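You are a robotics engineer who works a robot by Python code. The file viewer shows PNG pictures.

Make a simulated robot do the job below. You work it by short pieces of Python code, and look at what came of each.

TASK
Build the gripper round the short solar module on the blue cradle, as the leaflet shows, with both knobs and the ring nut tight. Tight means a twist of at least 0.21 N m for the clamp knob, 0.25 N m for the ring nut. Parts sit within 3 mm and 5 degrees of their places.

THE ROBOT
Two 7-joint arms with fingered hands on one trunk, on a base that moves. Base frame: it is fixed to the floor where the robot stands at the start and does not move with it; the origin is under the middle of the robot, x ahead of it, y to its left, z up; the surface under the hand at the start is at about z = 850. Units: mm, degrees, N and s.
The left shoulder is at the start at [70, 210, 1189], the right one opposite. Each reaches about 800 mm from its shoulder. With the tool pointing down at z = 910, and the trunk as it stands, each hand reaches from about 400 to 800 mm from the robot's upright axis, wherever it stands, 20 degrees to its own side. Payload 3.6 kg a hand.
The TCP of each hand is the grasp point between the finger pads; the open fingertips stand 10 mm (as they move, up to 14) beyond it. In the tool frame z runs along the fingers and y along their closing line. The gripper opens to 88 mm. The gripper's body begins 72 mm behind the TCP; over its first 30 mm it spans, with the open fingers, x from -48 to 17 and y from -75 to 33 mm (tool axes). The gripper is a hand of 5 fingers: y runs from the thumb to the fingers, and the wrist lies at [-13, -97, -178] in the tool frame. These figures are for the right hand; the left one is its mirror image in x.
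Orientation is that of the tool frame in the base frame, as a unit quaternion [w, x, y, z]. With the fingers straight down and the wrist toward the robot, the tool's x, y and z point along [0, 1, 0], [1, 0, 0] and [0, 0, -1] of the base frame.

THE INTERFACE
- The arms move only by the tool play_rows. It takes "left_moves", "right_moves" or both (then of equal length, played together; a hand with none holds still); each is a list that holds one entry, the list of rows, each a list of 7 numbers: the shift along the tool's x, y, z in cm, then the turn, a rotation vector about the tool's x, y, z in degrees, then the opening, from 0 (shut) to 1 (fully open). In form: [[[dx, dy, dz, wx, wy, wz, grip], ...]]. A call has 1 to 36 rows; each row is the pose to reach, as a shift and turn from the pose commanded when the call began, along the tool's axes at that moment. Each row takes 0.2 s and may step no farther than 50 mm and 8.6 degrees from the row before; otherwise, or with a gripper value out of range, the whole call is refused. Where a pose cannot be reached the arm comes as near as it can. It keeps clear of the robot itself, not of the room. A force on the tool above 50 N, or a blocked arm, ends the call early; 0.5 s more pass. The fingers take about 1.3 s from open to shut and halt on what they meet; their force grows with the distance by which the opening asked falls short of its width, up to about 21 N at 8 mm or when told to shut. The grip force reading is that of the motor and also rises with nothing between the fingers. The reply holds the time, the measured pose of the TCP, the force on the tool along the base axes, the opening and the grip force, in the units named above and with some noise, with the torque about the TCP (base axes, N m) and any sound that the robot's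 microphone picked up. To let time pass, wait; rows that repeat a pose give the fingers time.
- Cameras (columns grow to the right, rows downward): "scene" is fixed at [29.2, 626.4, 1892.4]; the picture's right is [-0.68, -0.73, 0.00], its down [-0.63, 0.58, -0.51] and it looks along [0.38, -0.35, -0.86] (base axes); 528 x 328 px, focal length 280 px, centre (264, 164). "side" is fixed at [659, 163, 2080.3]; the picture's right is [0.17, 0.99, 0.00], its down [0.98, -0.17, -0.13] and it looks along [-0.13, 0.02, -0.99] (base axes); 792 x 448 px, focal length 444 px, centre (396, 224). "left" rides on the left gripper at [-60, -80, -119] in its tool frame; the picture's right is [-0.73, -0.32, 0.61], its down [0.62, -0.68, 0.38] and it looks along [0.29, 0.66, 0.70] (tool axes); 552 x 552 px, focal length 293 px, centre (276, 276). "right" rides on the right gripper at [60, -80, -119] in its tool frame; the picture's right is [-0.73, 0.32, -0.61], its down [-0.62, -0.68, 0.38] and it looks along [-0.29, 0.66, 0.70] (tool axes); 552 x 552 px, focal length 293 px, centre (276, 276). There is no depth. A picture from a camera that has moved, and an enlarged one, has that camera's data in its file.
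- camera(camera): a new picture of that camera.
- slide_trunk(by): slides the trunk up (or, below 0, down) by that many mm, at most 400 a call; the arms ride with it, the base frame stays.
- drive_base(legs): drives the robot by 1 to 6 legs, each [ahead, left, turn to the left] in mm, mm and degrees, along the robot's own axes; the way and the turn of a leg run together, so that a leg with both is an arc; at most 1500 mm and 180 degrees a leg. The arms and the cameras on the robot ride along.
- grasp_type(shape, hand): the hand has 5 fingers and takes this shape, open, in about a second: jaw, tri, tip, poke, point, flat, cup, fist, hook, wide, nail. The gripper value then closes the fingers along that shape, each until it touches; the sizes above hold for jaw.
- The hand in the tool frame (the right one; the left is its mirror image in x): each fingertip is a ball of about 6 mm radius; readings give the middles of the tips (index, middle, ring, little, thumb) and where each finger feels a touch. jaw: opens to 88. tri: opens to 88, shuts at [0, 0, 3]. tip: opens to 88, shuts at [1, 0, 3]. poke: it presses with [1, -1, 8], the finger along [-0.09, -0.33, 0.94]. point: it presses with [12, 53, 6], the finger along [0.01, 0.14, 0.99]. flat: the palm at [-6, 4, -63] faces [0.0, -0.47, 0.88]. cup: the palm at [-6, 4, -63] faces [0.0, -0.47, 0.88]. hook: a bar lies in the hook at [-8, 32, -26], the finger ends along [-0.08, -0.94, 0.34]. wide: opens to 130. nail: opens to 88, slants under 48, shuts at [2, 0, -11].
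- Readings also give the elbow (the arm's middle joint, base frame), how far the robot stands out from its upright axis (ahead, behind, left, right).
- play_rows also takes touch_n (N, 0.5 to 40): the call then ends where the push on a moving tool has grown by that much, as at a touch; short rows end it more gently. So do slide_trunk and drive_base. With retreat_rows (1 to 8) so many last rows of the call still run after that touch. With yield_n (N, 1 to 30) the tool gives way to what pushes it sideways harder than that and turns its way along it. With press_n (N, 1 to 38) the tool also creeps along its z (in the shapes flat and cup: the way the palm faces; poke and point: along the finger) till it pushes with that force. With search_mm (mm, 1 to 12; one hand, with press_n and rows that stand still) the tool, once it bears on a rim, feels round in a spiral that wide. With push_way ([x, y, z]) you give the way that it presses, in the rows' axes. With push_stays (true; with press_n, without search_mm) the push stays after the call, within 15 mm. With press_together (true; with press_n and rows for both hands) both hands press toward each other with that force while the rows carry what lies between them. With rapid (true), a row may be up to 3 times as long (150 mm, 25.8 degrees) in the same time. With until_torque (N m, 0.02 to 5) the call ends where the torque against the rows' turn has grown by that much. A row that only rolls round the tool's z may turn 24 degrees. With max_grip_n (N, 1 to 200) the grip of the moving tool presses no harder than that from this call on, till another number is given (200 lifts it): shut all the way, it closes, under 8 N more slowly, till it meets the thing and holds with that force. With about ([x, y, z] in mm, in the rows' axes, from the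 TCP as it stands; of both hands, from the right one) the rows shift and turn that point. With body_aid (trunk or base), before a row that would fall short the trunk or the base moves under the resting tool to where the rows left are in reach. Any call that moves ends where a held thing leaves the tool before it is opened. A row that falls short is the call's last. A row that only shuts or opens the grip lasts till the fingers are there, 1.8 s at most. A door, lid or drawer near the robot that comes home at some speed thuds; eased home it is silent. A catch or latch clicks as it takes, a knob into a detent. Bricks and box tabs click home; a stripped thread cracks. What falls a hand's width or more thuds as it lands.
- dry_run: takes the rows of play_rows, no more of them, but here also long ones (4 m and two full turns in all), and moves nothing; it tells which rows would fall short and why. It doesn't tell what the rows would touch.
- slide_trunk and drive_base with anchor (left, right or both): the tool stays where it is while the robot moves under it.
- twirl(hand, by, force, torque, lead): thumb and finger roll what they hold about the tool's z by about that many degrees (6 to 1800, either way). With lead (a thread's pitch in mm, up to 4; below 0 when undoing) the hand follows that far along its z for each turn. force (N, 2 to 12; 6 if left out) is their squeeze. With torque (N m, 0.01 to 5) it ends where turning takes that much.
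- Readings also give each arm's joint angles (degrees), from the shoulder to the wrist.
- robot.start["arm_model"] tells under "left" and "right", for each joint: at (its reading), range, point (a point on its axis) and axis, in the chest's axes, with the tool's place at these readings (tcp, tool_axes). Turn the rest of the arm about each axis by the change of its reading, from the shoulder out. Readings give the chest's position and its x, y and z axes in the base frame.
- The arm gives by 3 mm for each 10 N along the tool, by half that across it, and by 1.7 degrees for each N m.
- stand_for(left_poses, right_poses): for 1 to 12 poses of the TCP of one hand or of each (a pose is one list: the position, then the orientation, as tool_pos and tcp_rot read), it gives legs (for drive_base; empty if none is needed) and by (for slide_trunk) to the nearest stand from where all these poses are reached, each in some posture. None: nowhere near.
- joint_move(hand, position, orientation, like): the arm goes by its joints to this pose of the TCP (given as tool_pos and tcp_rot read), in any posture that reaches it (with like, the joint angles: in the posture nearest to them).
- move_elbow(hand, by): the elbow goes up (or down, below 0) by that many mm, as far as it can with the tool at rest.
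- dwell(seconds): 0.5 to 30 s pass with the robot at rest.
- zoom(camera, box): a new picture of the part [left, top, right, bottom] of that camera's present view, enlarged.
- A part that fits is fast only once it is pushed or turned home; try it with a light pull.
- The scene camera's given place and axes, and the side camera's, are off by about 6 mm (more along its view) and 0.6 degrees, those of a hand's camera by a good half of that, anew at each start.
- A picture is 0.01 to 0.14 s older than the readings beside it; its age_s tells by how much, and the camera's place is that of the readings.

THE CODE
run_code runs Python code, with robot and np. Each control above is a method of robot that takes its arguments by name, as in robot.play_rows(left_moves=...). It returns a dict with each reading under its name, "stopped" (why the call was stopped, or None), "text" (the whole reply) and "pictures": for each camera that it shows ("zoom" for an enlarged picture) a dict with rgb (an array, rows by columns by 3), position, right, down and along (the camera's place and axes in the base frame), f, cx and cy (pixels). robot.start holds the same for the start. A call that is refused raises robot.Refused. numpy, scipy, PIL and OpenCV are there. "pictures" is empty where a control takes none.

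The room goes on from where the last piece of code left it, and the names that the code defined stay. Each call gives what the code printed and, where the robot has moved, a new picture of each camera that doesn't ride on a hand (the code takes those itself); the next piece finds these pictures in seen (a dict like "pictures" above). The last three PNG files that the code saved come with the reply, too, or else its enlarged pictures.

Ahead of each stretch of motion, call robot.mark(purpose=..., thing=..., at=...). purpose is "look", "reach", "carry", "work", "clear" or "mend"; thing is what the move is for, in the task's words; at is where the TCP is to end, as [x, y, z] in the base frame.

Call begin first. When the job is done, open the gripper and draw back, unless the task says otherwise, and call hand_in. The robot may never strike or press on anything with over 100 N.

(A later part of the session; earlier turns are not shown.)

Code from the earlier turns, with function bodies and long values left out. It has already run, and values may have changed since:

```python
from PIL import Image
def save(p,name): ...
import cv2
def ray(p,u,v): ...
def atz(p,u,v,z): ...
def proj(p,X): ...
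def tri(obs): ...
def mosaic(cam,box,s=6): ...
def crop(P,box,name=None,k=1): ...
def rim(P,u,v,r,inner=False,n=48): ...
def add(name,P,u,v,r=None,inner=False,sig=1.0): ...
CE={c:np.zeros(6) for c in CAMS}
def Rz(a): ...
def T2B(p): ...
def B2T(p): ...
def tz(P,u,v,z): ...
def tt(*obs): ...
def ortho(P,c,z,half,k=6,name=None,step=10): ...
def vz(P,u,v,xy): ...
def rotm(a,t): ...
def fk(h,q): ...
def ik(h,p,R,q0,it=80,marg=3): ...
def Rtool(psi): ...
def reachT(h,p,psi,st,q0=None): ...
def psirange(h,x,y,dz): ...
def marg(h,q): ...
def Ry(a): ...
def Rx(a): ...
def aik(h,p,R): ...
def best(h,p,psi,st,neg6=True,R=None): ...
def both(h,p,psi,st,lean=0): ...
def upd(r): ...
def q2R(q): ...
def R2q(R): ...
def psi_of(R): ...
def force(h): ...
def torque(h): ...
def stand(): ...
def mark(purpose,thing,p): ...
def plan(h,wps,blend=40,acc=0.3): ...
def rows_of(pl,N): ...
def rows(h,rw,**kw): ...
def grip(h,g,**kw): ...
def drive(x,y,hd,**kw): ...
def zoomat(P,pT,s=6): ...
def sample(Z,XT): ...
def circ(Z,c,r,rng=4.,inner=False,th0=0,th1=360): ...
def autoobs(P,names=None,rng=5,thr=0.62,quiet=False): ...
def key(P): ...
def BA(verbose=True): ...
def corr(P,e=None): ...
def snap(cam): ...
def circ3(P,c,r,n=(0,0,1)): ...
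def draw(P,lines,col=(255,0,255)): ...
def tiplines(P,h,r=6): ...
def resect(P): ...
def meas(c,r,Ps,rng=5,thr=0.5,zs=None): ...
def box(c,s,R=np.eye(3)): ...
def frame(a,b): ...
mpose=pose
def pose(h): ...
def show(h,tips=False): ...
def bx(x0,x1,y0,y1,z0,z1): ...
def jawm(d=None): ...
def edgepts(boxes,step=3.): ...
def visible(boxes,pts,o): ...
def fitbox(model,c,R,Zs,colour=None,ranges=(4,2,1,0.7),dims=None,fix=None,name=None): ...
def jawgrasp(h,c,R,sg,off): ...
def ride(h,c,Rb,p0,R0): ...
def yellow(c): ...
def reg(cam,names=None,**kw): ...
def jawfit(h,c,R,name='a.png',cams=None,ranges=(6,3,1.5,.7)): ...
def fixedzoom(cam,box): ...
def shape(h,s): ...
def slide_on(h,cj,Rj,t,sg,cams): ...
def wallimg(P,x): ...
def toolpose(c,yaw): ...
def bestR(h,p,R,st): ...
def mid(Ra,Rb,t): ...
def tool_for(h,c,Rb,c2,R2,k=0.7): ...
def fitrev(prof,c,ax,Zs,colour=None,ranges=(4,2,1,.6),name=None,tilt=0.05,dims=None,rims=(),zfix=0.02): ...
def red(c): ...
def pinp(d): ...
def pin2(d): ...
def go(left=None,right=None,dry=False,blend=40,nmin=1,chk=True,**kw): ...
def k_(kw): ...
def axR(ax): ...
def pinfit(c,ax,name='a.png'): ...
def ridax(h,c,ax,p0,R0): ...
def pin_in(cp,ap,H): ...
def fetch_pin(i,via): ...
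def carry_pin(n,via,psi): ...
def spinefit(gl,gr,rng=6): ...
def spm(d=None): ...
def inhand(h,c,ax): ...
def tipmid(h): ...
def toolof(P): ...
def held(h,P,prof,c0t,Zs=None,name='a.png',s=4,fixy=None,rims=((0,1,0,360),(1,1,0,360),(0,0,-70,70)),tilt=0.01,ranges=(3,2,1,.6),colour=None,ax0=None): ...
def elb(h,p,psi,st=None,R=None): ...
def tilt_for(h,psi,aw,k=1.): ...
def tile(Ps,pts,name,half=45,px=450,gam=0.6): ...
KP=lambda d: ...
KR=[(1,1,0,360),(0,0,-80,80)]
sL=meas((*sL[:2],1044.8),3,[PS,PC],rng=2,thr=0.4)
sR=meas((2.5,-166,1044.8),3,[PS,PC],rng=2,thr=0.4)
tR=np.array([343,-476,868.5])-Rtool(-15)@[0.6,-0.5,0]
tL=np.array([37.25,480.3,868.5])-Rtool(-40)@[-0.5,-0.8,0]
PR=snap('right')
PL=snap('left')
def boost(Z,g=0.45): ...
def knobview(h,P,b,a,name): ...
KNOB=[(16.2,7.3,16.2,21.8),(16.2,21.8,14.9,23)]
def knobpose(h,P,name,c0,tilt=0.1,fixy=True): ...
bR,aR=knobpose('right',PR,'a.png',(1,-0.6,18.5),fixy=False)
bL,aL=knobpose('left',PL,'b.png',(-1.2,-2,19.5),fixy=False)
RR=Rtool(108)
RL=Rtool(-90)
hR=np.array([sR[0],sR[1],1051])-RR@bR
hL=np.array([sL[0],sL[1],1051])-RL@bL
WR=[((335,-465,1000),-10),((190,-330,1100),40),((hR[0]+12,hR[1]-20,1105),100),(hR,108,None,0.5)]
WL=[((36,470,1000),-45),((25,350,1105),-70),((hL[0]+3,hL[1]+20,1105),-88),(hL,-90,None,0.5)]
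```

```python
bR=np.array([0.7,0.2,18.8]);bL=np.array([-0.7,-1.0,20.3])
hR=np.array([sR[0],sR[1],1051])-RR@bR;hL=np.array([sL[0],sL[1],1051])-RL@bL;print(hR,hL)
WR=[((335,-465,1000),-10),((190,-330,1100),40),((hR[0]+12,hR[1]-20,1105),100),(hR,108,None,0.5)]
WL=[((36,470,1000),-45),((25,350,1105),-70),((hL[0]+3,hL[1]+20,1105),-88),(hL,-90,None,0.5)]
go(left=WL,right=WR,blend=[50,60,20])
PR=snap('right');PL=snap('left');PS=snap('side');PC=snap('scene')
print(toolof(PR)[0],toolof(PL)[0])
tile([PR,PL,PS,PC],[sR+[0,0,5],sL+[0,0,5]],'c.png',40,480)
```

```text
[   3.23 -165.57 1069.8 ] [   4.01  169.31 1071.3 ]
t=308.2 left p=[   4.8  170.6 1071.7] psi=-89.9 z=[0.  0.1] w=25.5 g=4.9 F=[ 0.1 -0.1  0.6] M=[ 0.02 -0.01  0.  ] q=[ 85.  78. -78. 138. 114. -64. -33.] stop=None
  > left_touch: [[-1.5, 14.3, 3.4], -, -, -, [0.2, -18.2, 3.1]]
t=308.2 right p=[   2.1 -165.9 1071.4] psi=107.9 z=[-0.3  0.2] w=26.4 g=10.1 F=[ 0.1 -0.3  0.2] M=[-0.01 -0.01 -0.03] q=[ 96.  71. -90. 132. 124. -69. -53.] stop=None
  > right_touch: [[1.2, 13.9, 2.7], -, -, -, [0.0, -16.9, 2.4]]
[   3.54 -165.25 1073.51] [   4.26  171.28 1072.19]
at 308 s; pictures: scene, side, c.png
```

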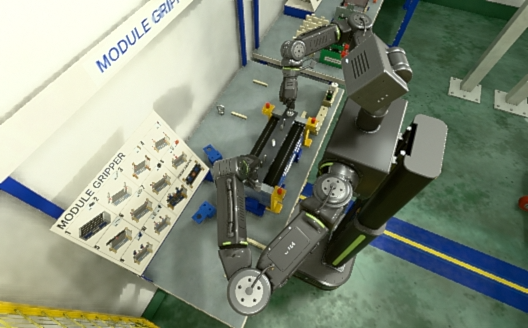

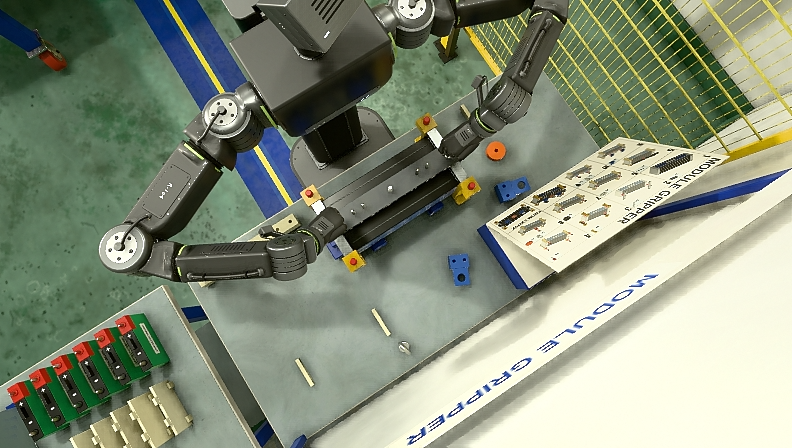

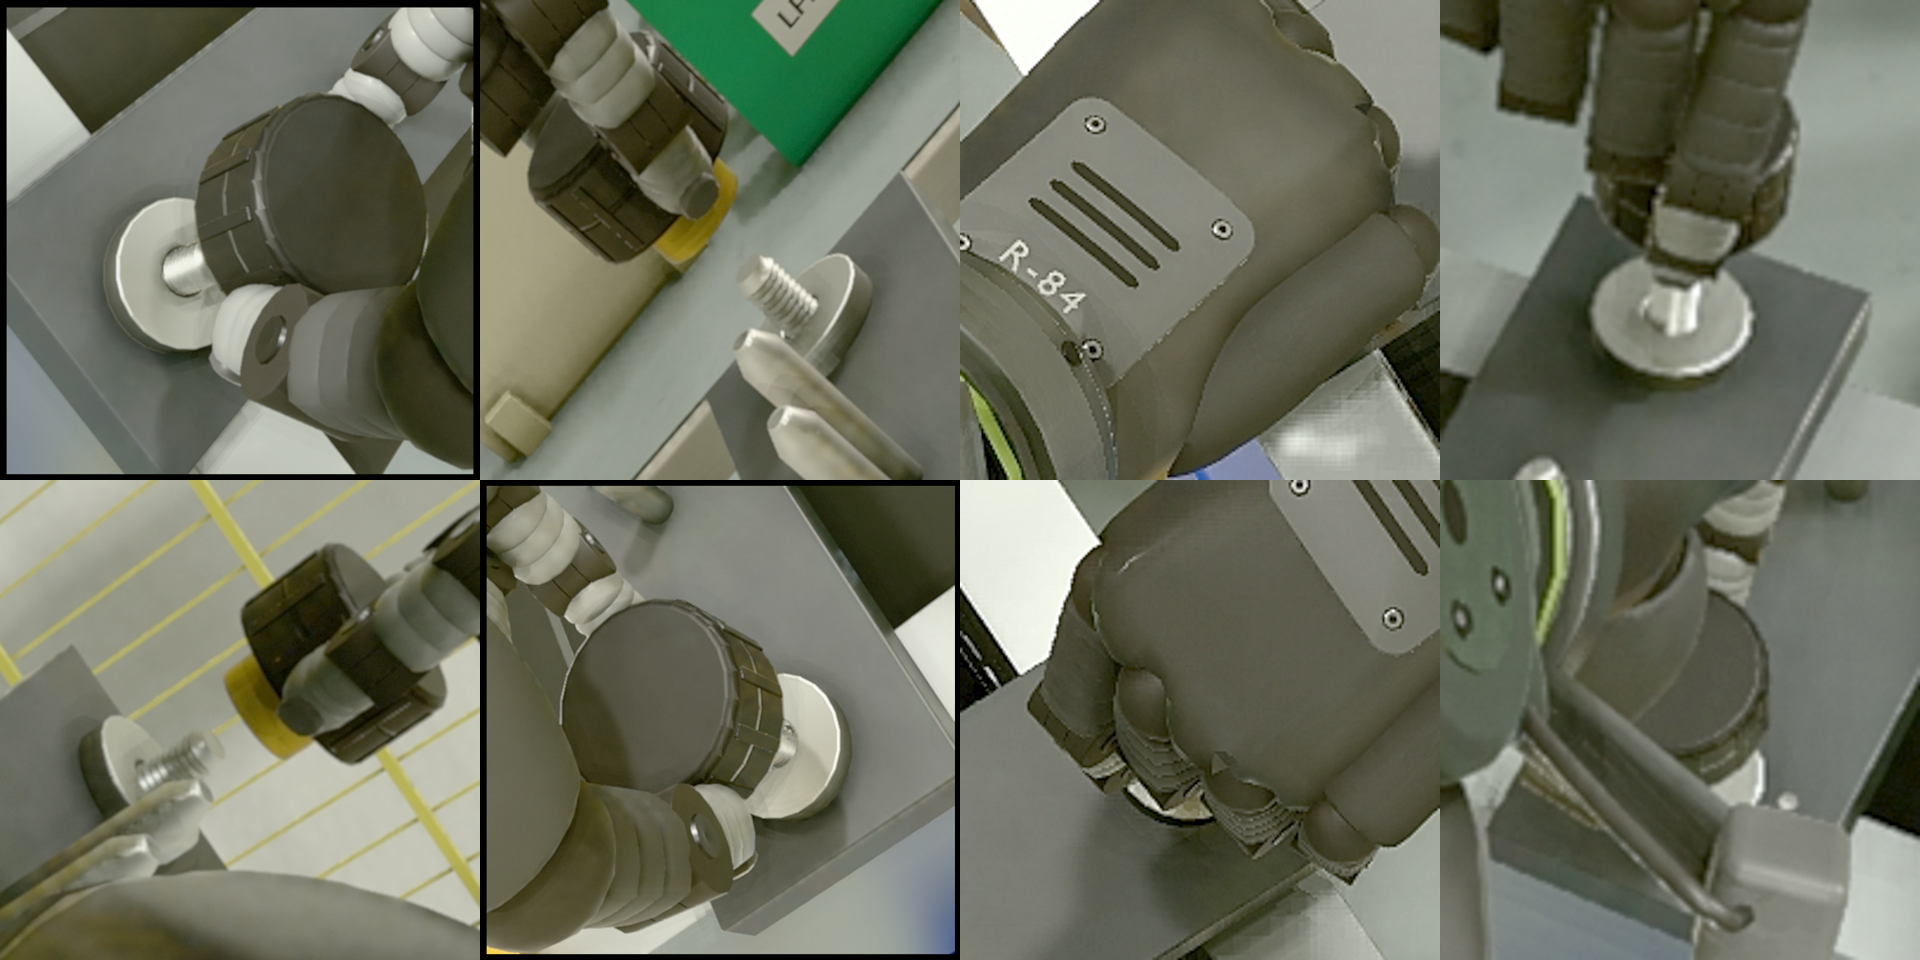

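```python
def shifted(Z,d):
    """copy of picture whose corrected camera is moved by d (T frame)"""
    C=corr(Z);Q=dict(Z);Q['cam']='fix';Q['position']=C['position']+(T2B(np.array(d,float))-T2B(np.zeros(3)))
    for k in('right','down','along'):Q[k]=C[k]
    return Q
CE['fix']=np.zeros(6)
SW_=[(13,0,13,4.7),(4,7,4,18.4),(4,18.4,2.9,19.7)]
KN2=[(16.2,7.3,16.2,21.8),(16.2,21.8,14.9,23),(9.5,0.3,9.5,6)]
def knobrel(s,h,Pown,Poth,c0,nm):
    Zs=[];b=np.array([s[0],s[1],1025.])
    for P,sc,rm,pr in((Pown,4,[(0,1,-80,80),(0,0,-70,70)],[(13,0,13,4.7)]),(Poth,6,[(0,1,0,360),(2,1,0,360)],SW_)):
        Z=boost(zoomat(P,b+[0,0,25],sc),0.6)
        c,ax=fitrev(pr,b,(0,0,1),[Z],None,(2.5,1.5,1,.6),None,tilt=3,rims=rm,zfix=3 if P is Pown else 0.02)
        d=c-b
        if P is not Pown:
            v=b-B2T(corr(Z)['position']);v/=np.linalg.norm(v);d=d-v*(d@v)
        Zs.append(shifted(Z,-d))
    c,ax=fitrev(KN2,c0,(0,0,1),Zs,None,(2,1.5,1,.6),nm,tilt=0.03,rims=[(1,1,60,300),(0,0,-60,60),(2,0,-80,80)],zfix=0.02)
    print(h,'knob base - stud',c-s);return c,ax
p,R=mpose('right');cR,aR=knobrel(sR,'right',PR,PL,p+R@bR,'a.png')
p,R=mpose('left');cL,aL=knobrel(sL,'left',PL,PR,p+R@bL,'b.png')
```

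```text
rev [   3.74 -165.74 1025.05] tilt [-0.01  0.01] n [40] inl 0.96 
  rev [   0.85 -145.95 1030.72] tilt [-2.05 -0.07] n [99] inl 0.85 
  rev [   0.18 -164.61 1053.36] tilt [1.16 1.41] n [60, 73] inl 0.78 
right knob base - stud [-2.32  0.98  8.54]
  rev [   3.63  170.17 1025.07] tilt [-0.01 -0.01] n [40] inl 0.98 
  rev [   7.78  207.64 1011.47] tilt [0.   0.02] n [84] inl 0.84 
  rev [   2.28  172.45 1051.52] tilt [1.14 0.45] n [76, 87] inl 0.75 
left knob base - stud [-1.03  2.14  7.24]
at 308 s; pictures: a.png, b.png
```

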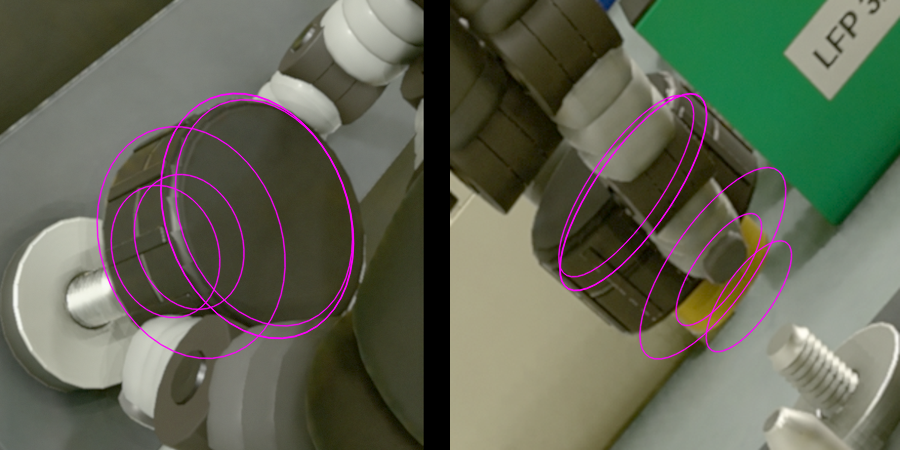

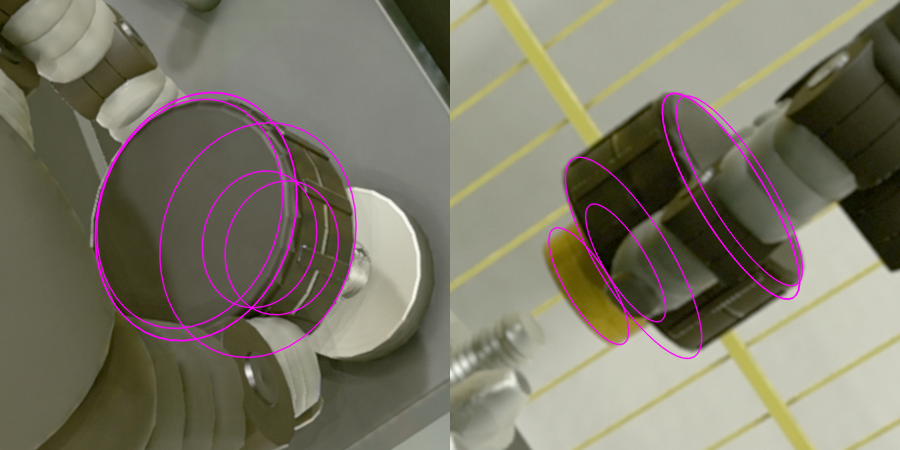

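```python
def view(P,pt,half,px=900,s=6,g=0.7):
    Z=zoomat(P,np.array(pt,float),s);u,v=proj(corr(Z),T2B(pt));m=int(half*Z['f']/((T2B(pt)-P['position'])@P['along']))
    return boost(crop(Z,(int(u)-m,int(v)-m,int(u)+m,int(v)+m),None,px/2/m),g)
def side2(Qs,name): Image.fromarray(np.hstack([cv2.resize(Q['rgb'],(900,900)) for Q in Qs])).save(name)
VR=view(PL,sR+[0,0,8],30);VL=view(PR,sL+[0,0,8],30)
def axis_line(s): return np.array([[s[0],s[1],z] for z in(1025,1085)])
side2([draw(VR,[axis_line(sR),circ3(None,sR,3)]),draw(VL,[axis_line(sL),circ3(None,sL,3)])],'a.png')
```

```text
at 308 s; pictures: a.png
```

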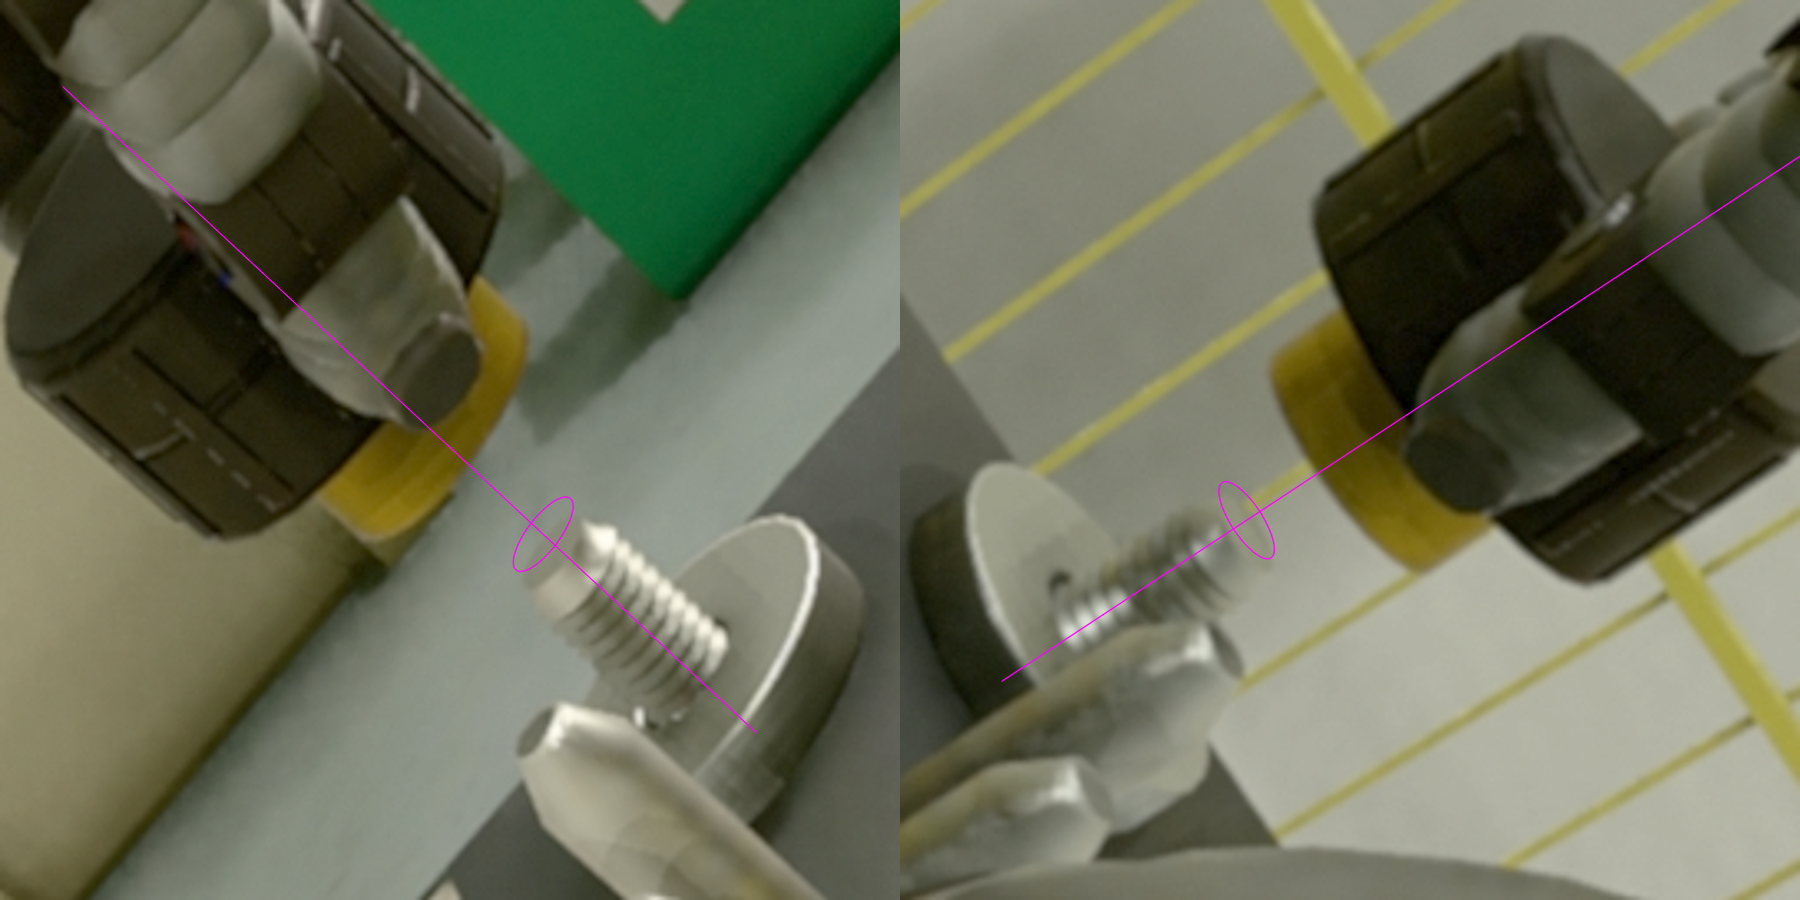

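```python
def ownrel(s,P,zb,nm,c0):
    b=np.array([s[0],s[1],1025.]);Z=boost(zoomat(P,b+[0,0,28],4),0.6)
    c,ax=fitrev([(13,0,13,4.7)],b,(0,0,1),[Z],None,(2.5,1.5,1,.6),None,tilt=3,rims=[(0,1,-80,80),(0,0,-70,70)],zfix=3)
    Z=shifted(Z,b-c)
    c,ax=fitrev(KNOB,(c0[0],c0[1],zb),(0,0,1),[Z],None,(2,1.5,1,.6),nm,tilt=1,rims=[(1,1,100,260),(0,0,-60,60),(0,1,-60,60)],zfix=3)
    print('knob-stud',c-s);return Z
Z1=ownrel(sR,PR,1054.1,'a.png',sR);Z2=ownrel(sL,PL,1053,'b.png',sL)
print(tz(VR,453,442,1054)-tz(VR,447,448.5,1054))
def overlay(Z,s,zb):
    Q=view(Z,s+[0,0,8],35) if False else crop(Z,(0,0,552,552),None,900/552)
    return draw(Q,[circ3(None,[s[0],s[1],zb+z],r) for r,z in((16.2,7.3),(16.2,21.8),(14.9,23))]+[circ3(None,[s[0],s[1],1029.7],4)])
side2([overlay(Z1,sR,1054.1),overlay(Z2,sL,1053)],'c.png')
```

```text
rev [   3.73 -165.72 1025.06] tilt [-0.01  0.01] n [40] inl 0.96 
  rev [   1.35 -167.14 1056.82] tilt [-0.63  3.11] n [53] inl 0.84 
knob-stud [-1.15 -1.55 12.  ]
  rev [   3.61  170.15 1025.06] tilt [-0. -0.] n [40] inl 1.0 
  rev [   2.65  173.44 1052.91] tilt [ 1.31 -0.93] n [53] inl 0.84 
knob-stud [-0.66  3.13  8.62]
[-0.6   0.07  0.  ]
at 308 s; pictures: a.png, b.png, c.png
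```

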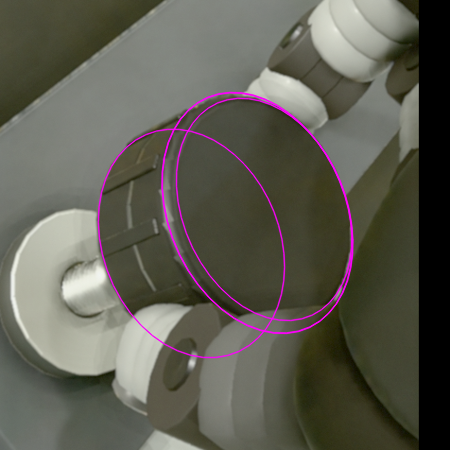

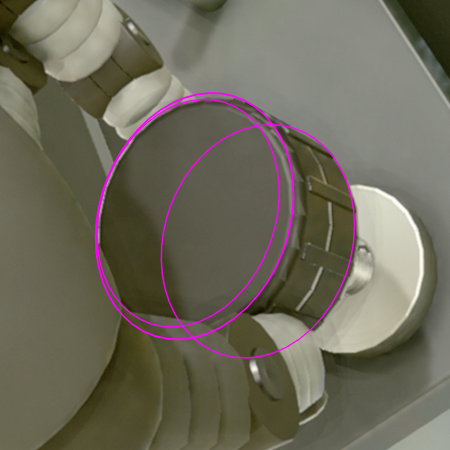

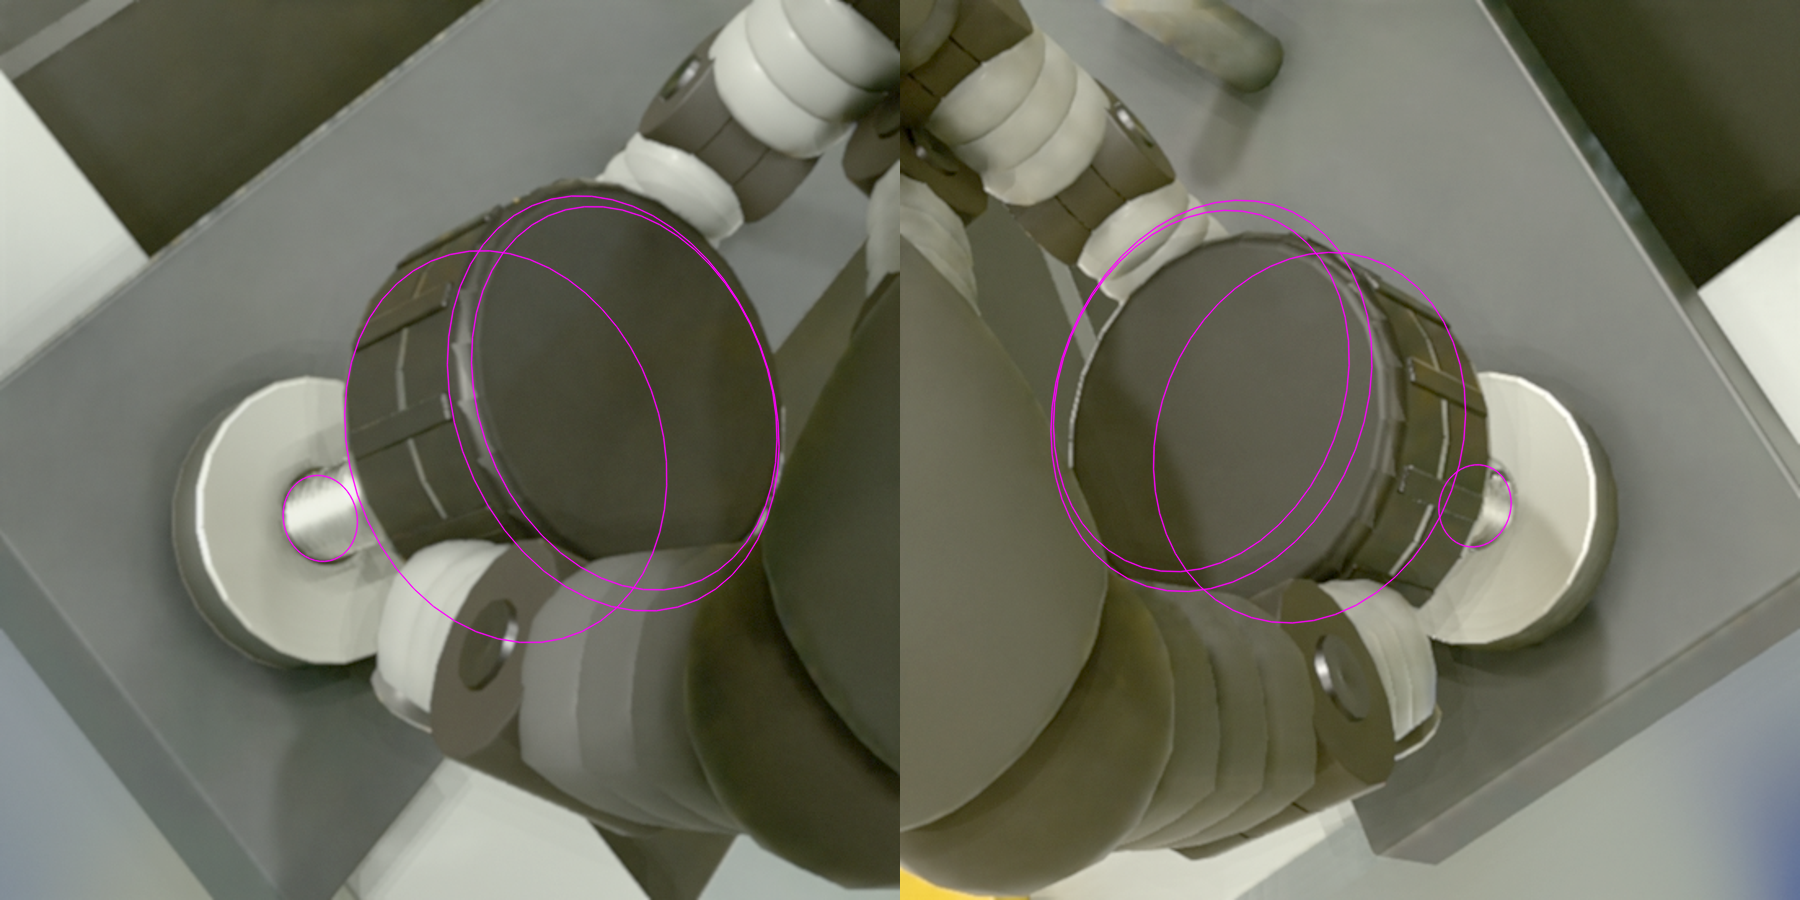

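```python
pR=pose('right')[0];pL=pose('left')[0];print(pR,pL)
go(left=[(pL+[0.2,-1.4,-5.5],None,None,0.3)],right=[(pR+[0.4,-0.3,-6.5],None,None,0.3)],touch_n=4)
PR=snap('right');PL=snap('left');print(toolof(PR)[0],toolof(PL)[0])
VR=view(PL,sR+[0,0,8],30);VL=view(PR,sL+[0,0,8],30)
side2([draw(VR,[axis_line(sR),circ3(None,sR,3)]),draw(VL,[axis_line(sL),circ3(None,sL,3)])],'b.png')
Z1=ownrel(sR,PR,1047,None,sR);Z2=ownrel(sL,PL,1047,None,sL)
side2([overlay(Z1,sR,1047),overlay(Z2,sL,1047)],'c.png')
```

```text
[   2.85 -165.15 1070.17] [   3.46  169.37 1071.31]
t=309.1 left p=[   3.9  168.3 1065.8] psi=-89.9 z=[-0.1  0.1] w=25.5 g=4.7 F=[ 0.2 -0.3 -0.6] M=[-0.04  0.01 -0.02] q=[ 84.  78. -78. 138. 113. -63. -33.] stop=None
  > left_touch: [[-0.6, 14.3, 2.6], -, -, -, [-0.8, -17.8, 3.1]]
t=309.1 right p=[   2.3 -164.9 1064.8] psi=107.9 z=[-0.3  0.2] w=26.4 g=10.5 F=[0.3 0.2 0.1] M=[-0.02 -0.02  0.02] q=[ 95.  71. -90. 132. 123. -68. -53.] stop=None
  > right_touch: [[0.6, 13.3, 2.4], -, -, -, [0.4, -16.6, 2.9]]
[   2.87 -165.82 1067.32] [   4.52  168.54 1066.  ]
  rev [   2.7  -165.46 1025.  ] tilt [-0.01 -0.01] n [36] inl 0.95 
  rev [   1.   -163.71 1047.13] tilt [ 3.43 -1.59] n [53] inl 0.86 
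knob-stud [-1.5   1.88  2.31]
  rev [   4.47  168.34 1024.98] tilt [-0.01  0.01] n [34] inl 0.97 
  rev [   0.95  172.18 1046.91] tilt [4.92 0.45] n [55] inl 0.82 
knob-stud [-2.36  1.87  2.62]
at 309 s; pictures: scene, side, b.png, c.png
```

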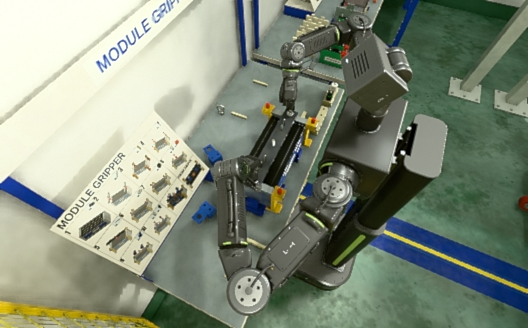

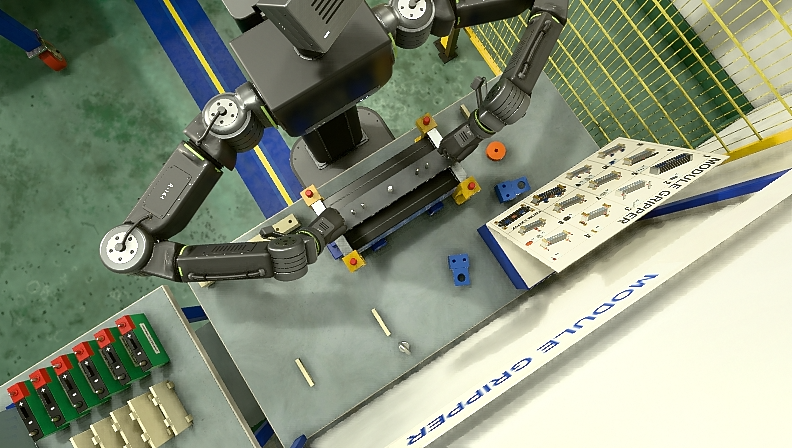

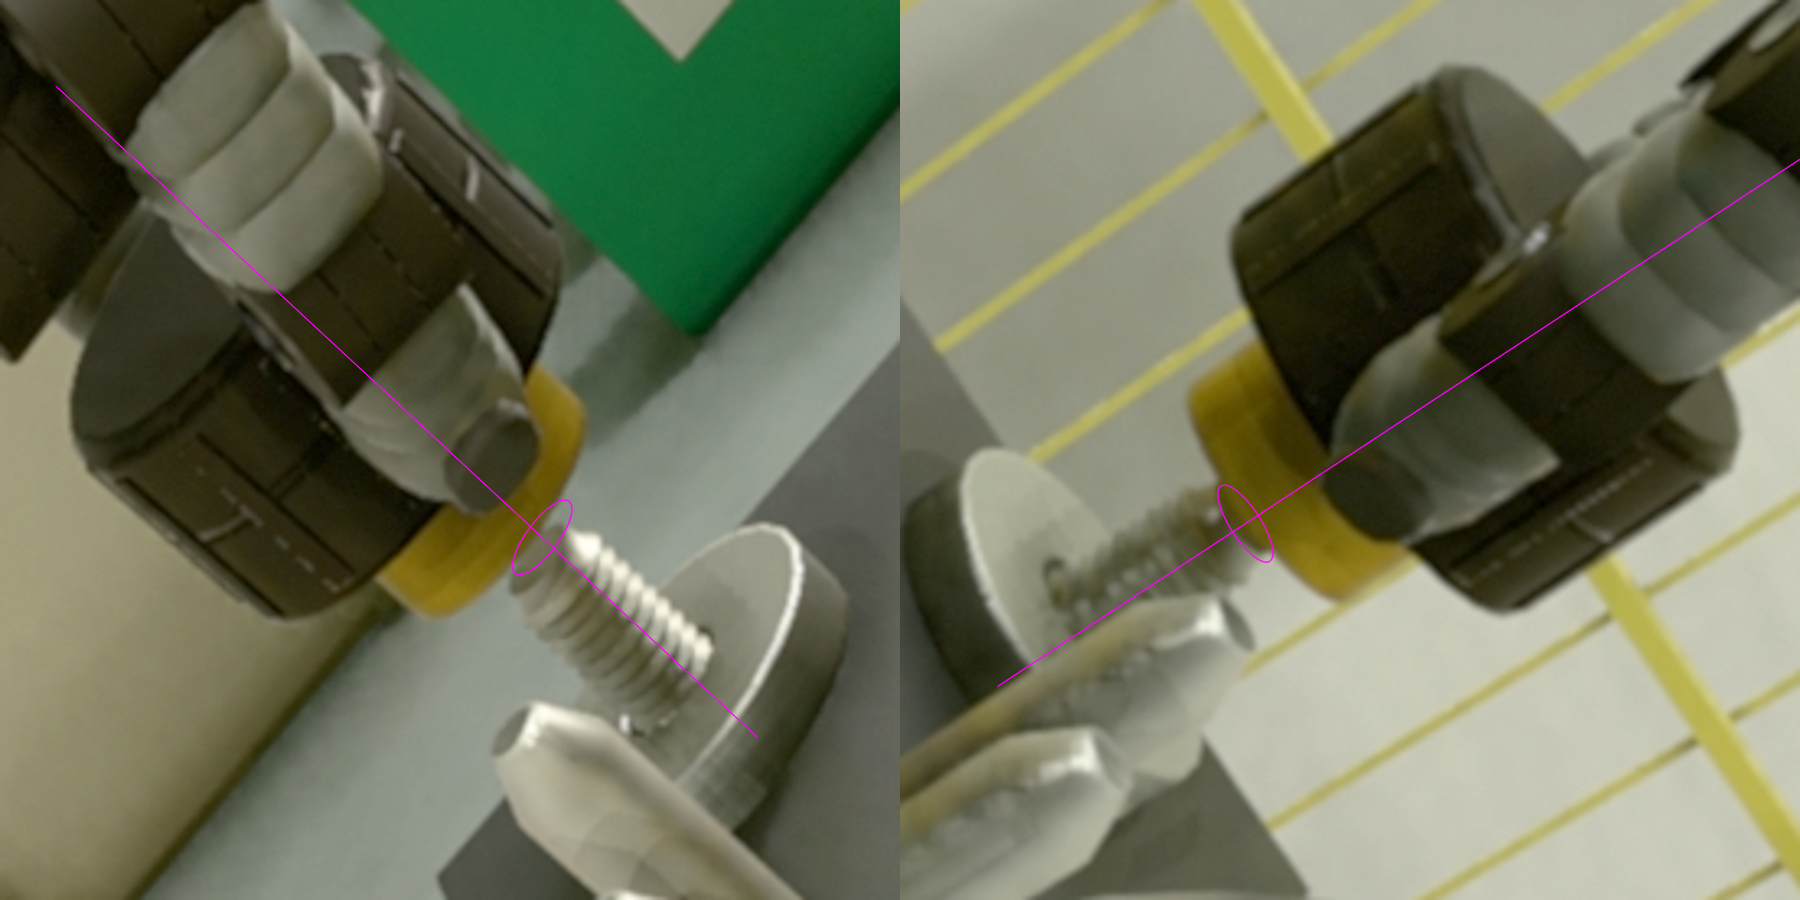

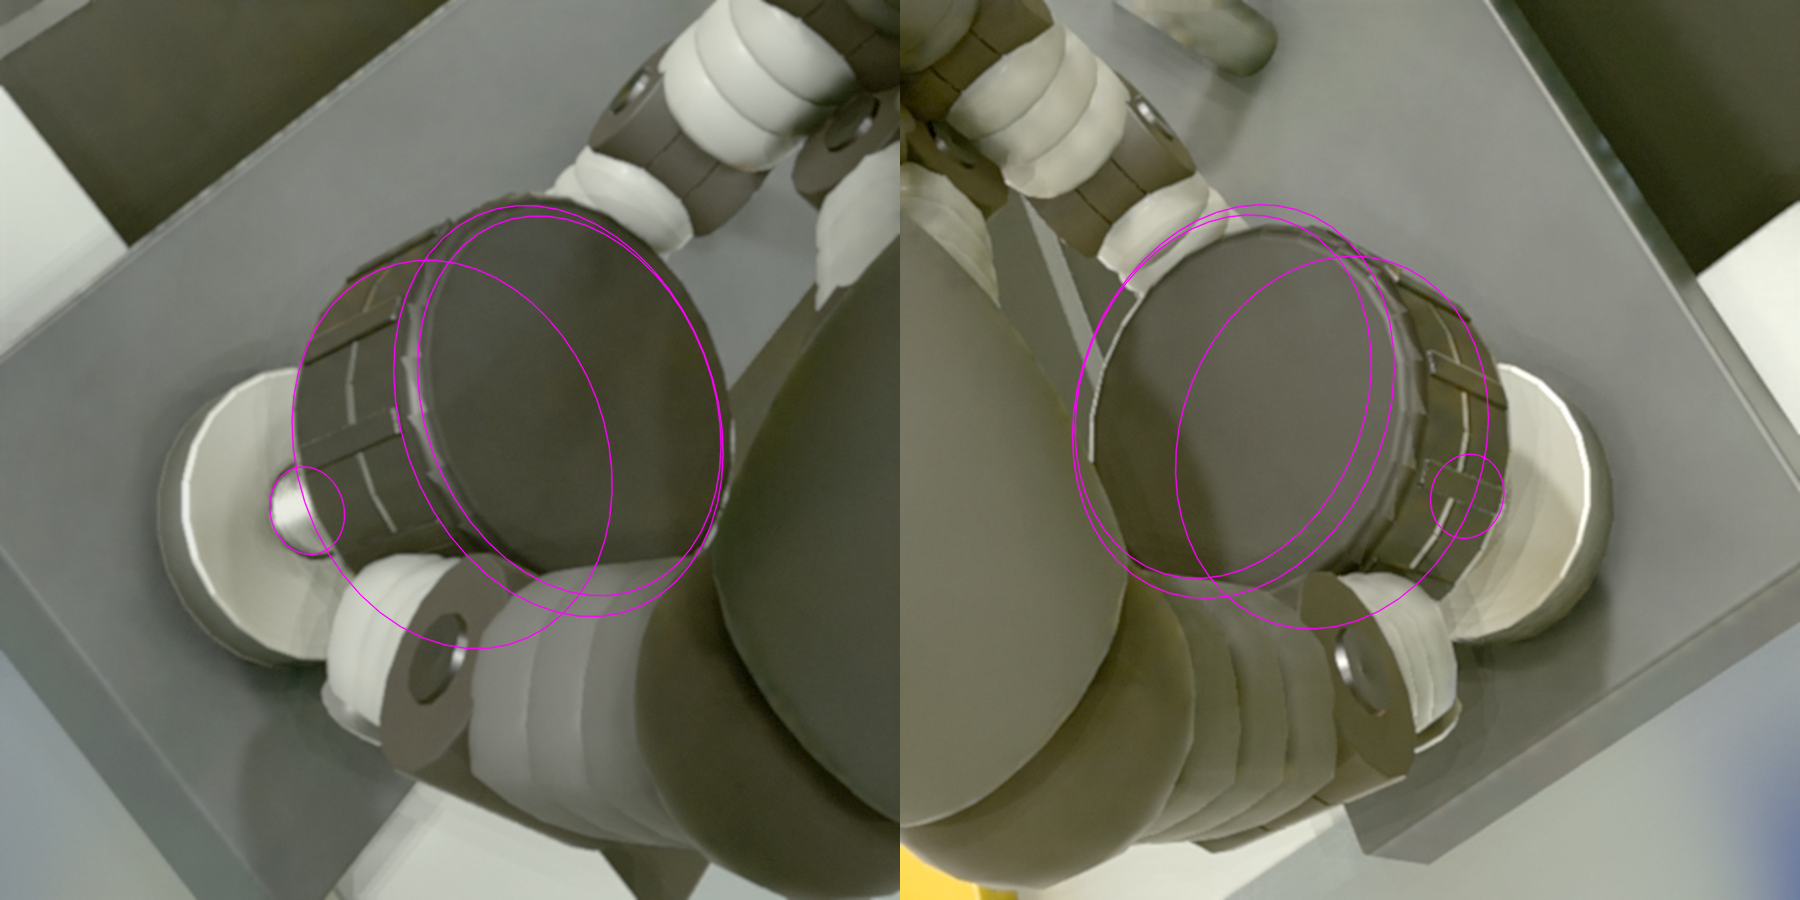

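```python
pR=pose('right')[0];pL=pose('left')[0];print(pR,pL)
go(left=[(pL+[0.45,-1.6,-0.8],None,None,0.3)],right=[(pR+[0.6,-0.2,-1.5],None,None,0.3),(pR+[0.6,-0.2,-17],None,None,0.06)],touch_n=4,blend=1)
PR=snap('right');PL=snap('left');print(toolof(PR)[0],toolof(PL)[0],pose('right')[0],pose('left')[0])
VR=view(PL,sR+[0,0,0],30);VL=view(PR,sL+[0,0,0],30)
side2([draw(VR,[axis_line(sR),circ3(None,sR,3)]),draw(VL,[axis_line(sL),circ3(None,sL,3)])],'b.png')
```

```text
[   3.31 -165.34 1063.66] [   3.75  167.91 1065.79]
t=310.8 left p=[   4.6  167.7 1065.8] psi=-89.9 z=[0.  0.1] w=25.5 g=4.6 F=[-0.2  0.3 -0.6] M=[-0.   -0.01  0.01] q=[ 84.  77. -78. 138. 113. -63. -33.] stop=stopped in row 6 (right hand): the force on the tool changed by as much as was asked; the commanded pose now lies on the row's line, as far along as the tool got
  > left_touch: [[-0.6, 13.7, 2.7], -, -, -, [-0.3, -18.2, 2.5]]
  > stopped in row 6 (right hand): the force on the tool changed by as much as was asked; the commanded pose now lies on the row's line, as far along as the tool got
t=310.8 right p=[   2.5 -165.8 1053.5] psi=107.9 z=[-0.3  0.1] w=26.8 g=10.2 F=[-0.1  1.6  1. ] M=[ 0.01  0.02 -0.01] q=[ 93.  71. -91. 132. 122. -67. -54.] stop=stopped in row 6 (right hand): the force on the tool changed by as much as was asked; the commanded pose now lies on the row's line, as far along as the tool got
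  > right_touch: [[1.4, 14.0, 1.6], -, -, -, [-0.5, -17.4, 2.2]]
  > stopped in row 6 (right hand): the force on the tool changed by as much as was asked; the commanded pose now lies on the row's line, as far along as the tool got
[   4.22 -164.   1054.92] [   4.18  168.75 1064.98] [   3.96 -165.66 1052.38] [   4.06  167.29 1065.33]
at 311 s; pictures: scene, side, b.png
```

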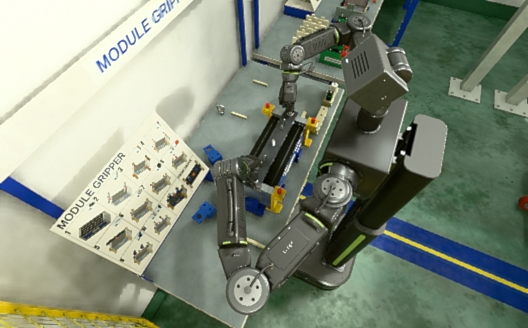

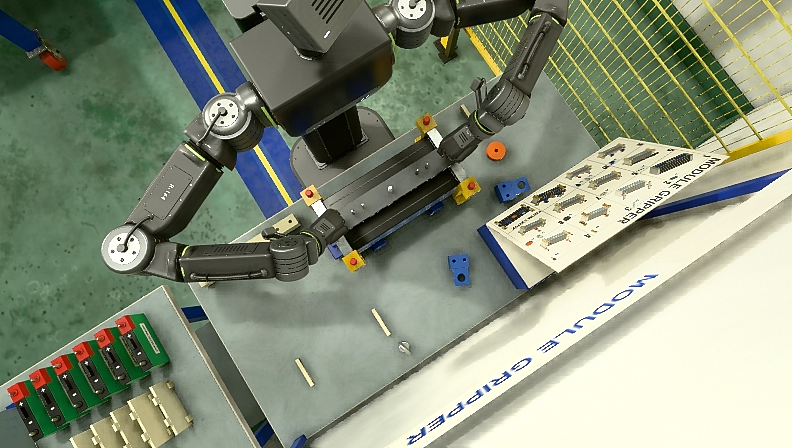

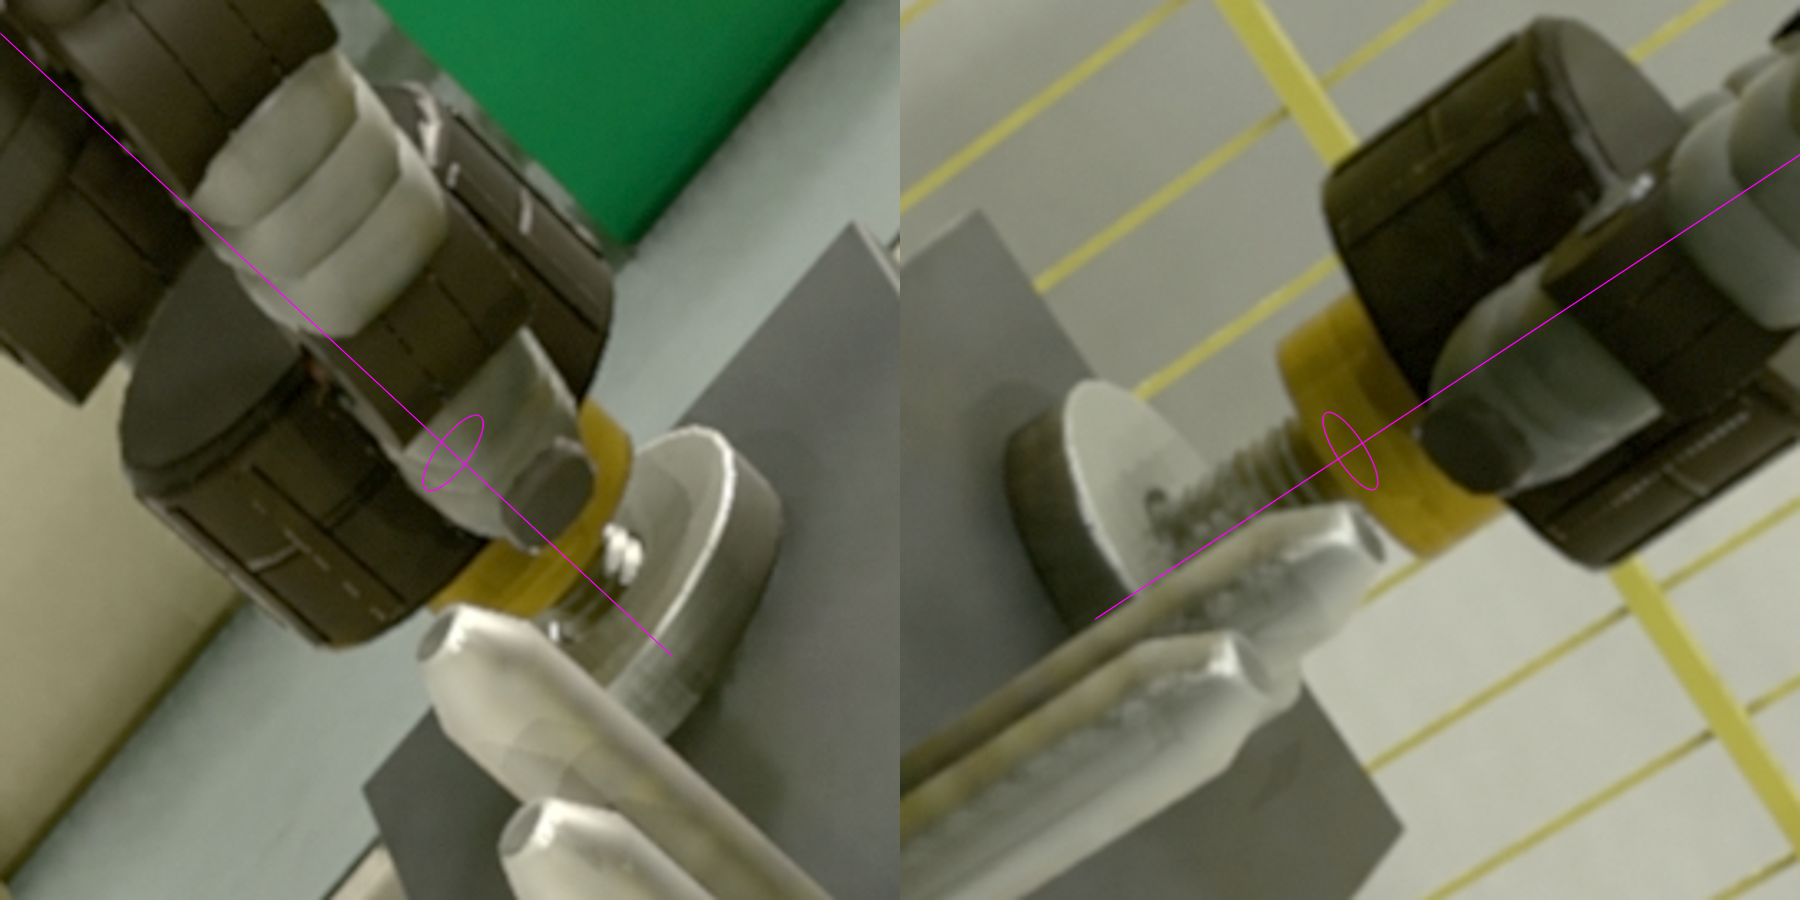

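```python
pL=pose('left')[0]
go(left=[(np.array([4.2,166.4,1064.5]),None,None,0.3),(np.array([4.2,166.4,1050]),None,None,0.06)],touch_n=4,blend=1)
show('right')
PR=snap('right');PL=snap('left');print(toolof(PR)[0],toolof(PL)[0],pose('right')[0],pose('left')[0])
VR=view(PL,sR+[0,0,0],30);VL=view(PR,sL+[0,0,0],30)
side2([draw(VR,[axis_line(sR),circ3(None,sR,3)]),draw(VL,[axis_line(sL),circ3(None,sL,3)])],'b.png')
```

```text
t=312.6 left p=[   4.7  167.1 1055.1] psi=-89.9 z=[0.  0.1] w=25.9 g=6.5 F=[ 2.3  1.1 -0.7] M=[-0.02 -0.01  0.  ] q=[ 83.  77. -79. 138. 111. -62. -33.] stop=stopped in row 6 (left hand): the force on the tool changed by as much as was asked; the commanded pose now lies on the row's line, as far along as the tool got
  > left_touch: [[-1.0, 13.3, 2.0], -, -, -, [0.0, -17.6, 1.6]]
  > stopped in row 6 (left hand): the force on the tool changed by as much as was asked; the commanded pose now lies on the row's line, as far along as the tool got
t=312.6 right p=[   2.5 -165.9 1053.5] psi=107.9 z=[-0.3  0.1] w=26.7 g=9.5 F=[-0.6 -0.1  0.3] M=[-0.   -0.03 -0.02] q=[ 93.  72. -91. 132. 122. -67. -54.] stop=stopped in row 6 (left hand): the force on the tool changed by as much as was asked; the commanded pose now lies on the row's line, as far along as the tool got
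  > right_touch: [[0.2, 13.5, 1.9], -, -, -, [-0.7, -15.6, 1.6]]
  > stopped in row 6 (left hand): the force on the tool changed by as much as was asked; the commanded pose now lies on the row's line, as far along as the tool got
[   3.72 -163.85 1055.08] [   4.19  167.76 1056.68] [   3.77 -165.44 1053.42] [   4.47  166.47 1056.29]
at 313 s; pictures: scene, side, b.png
```

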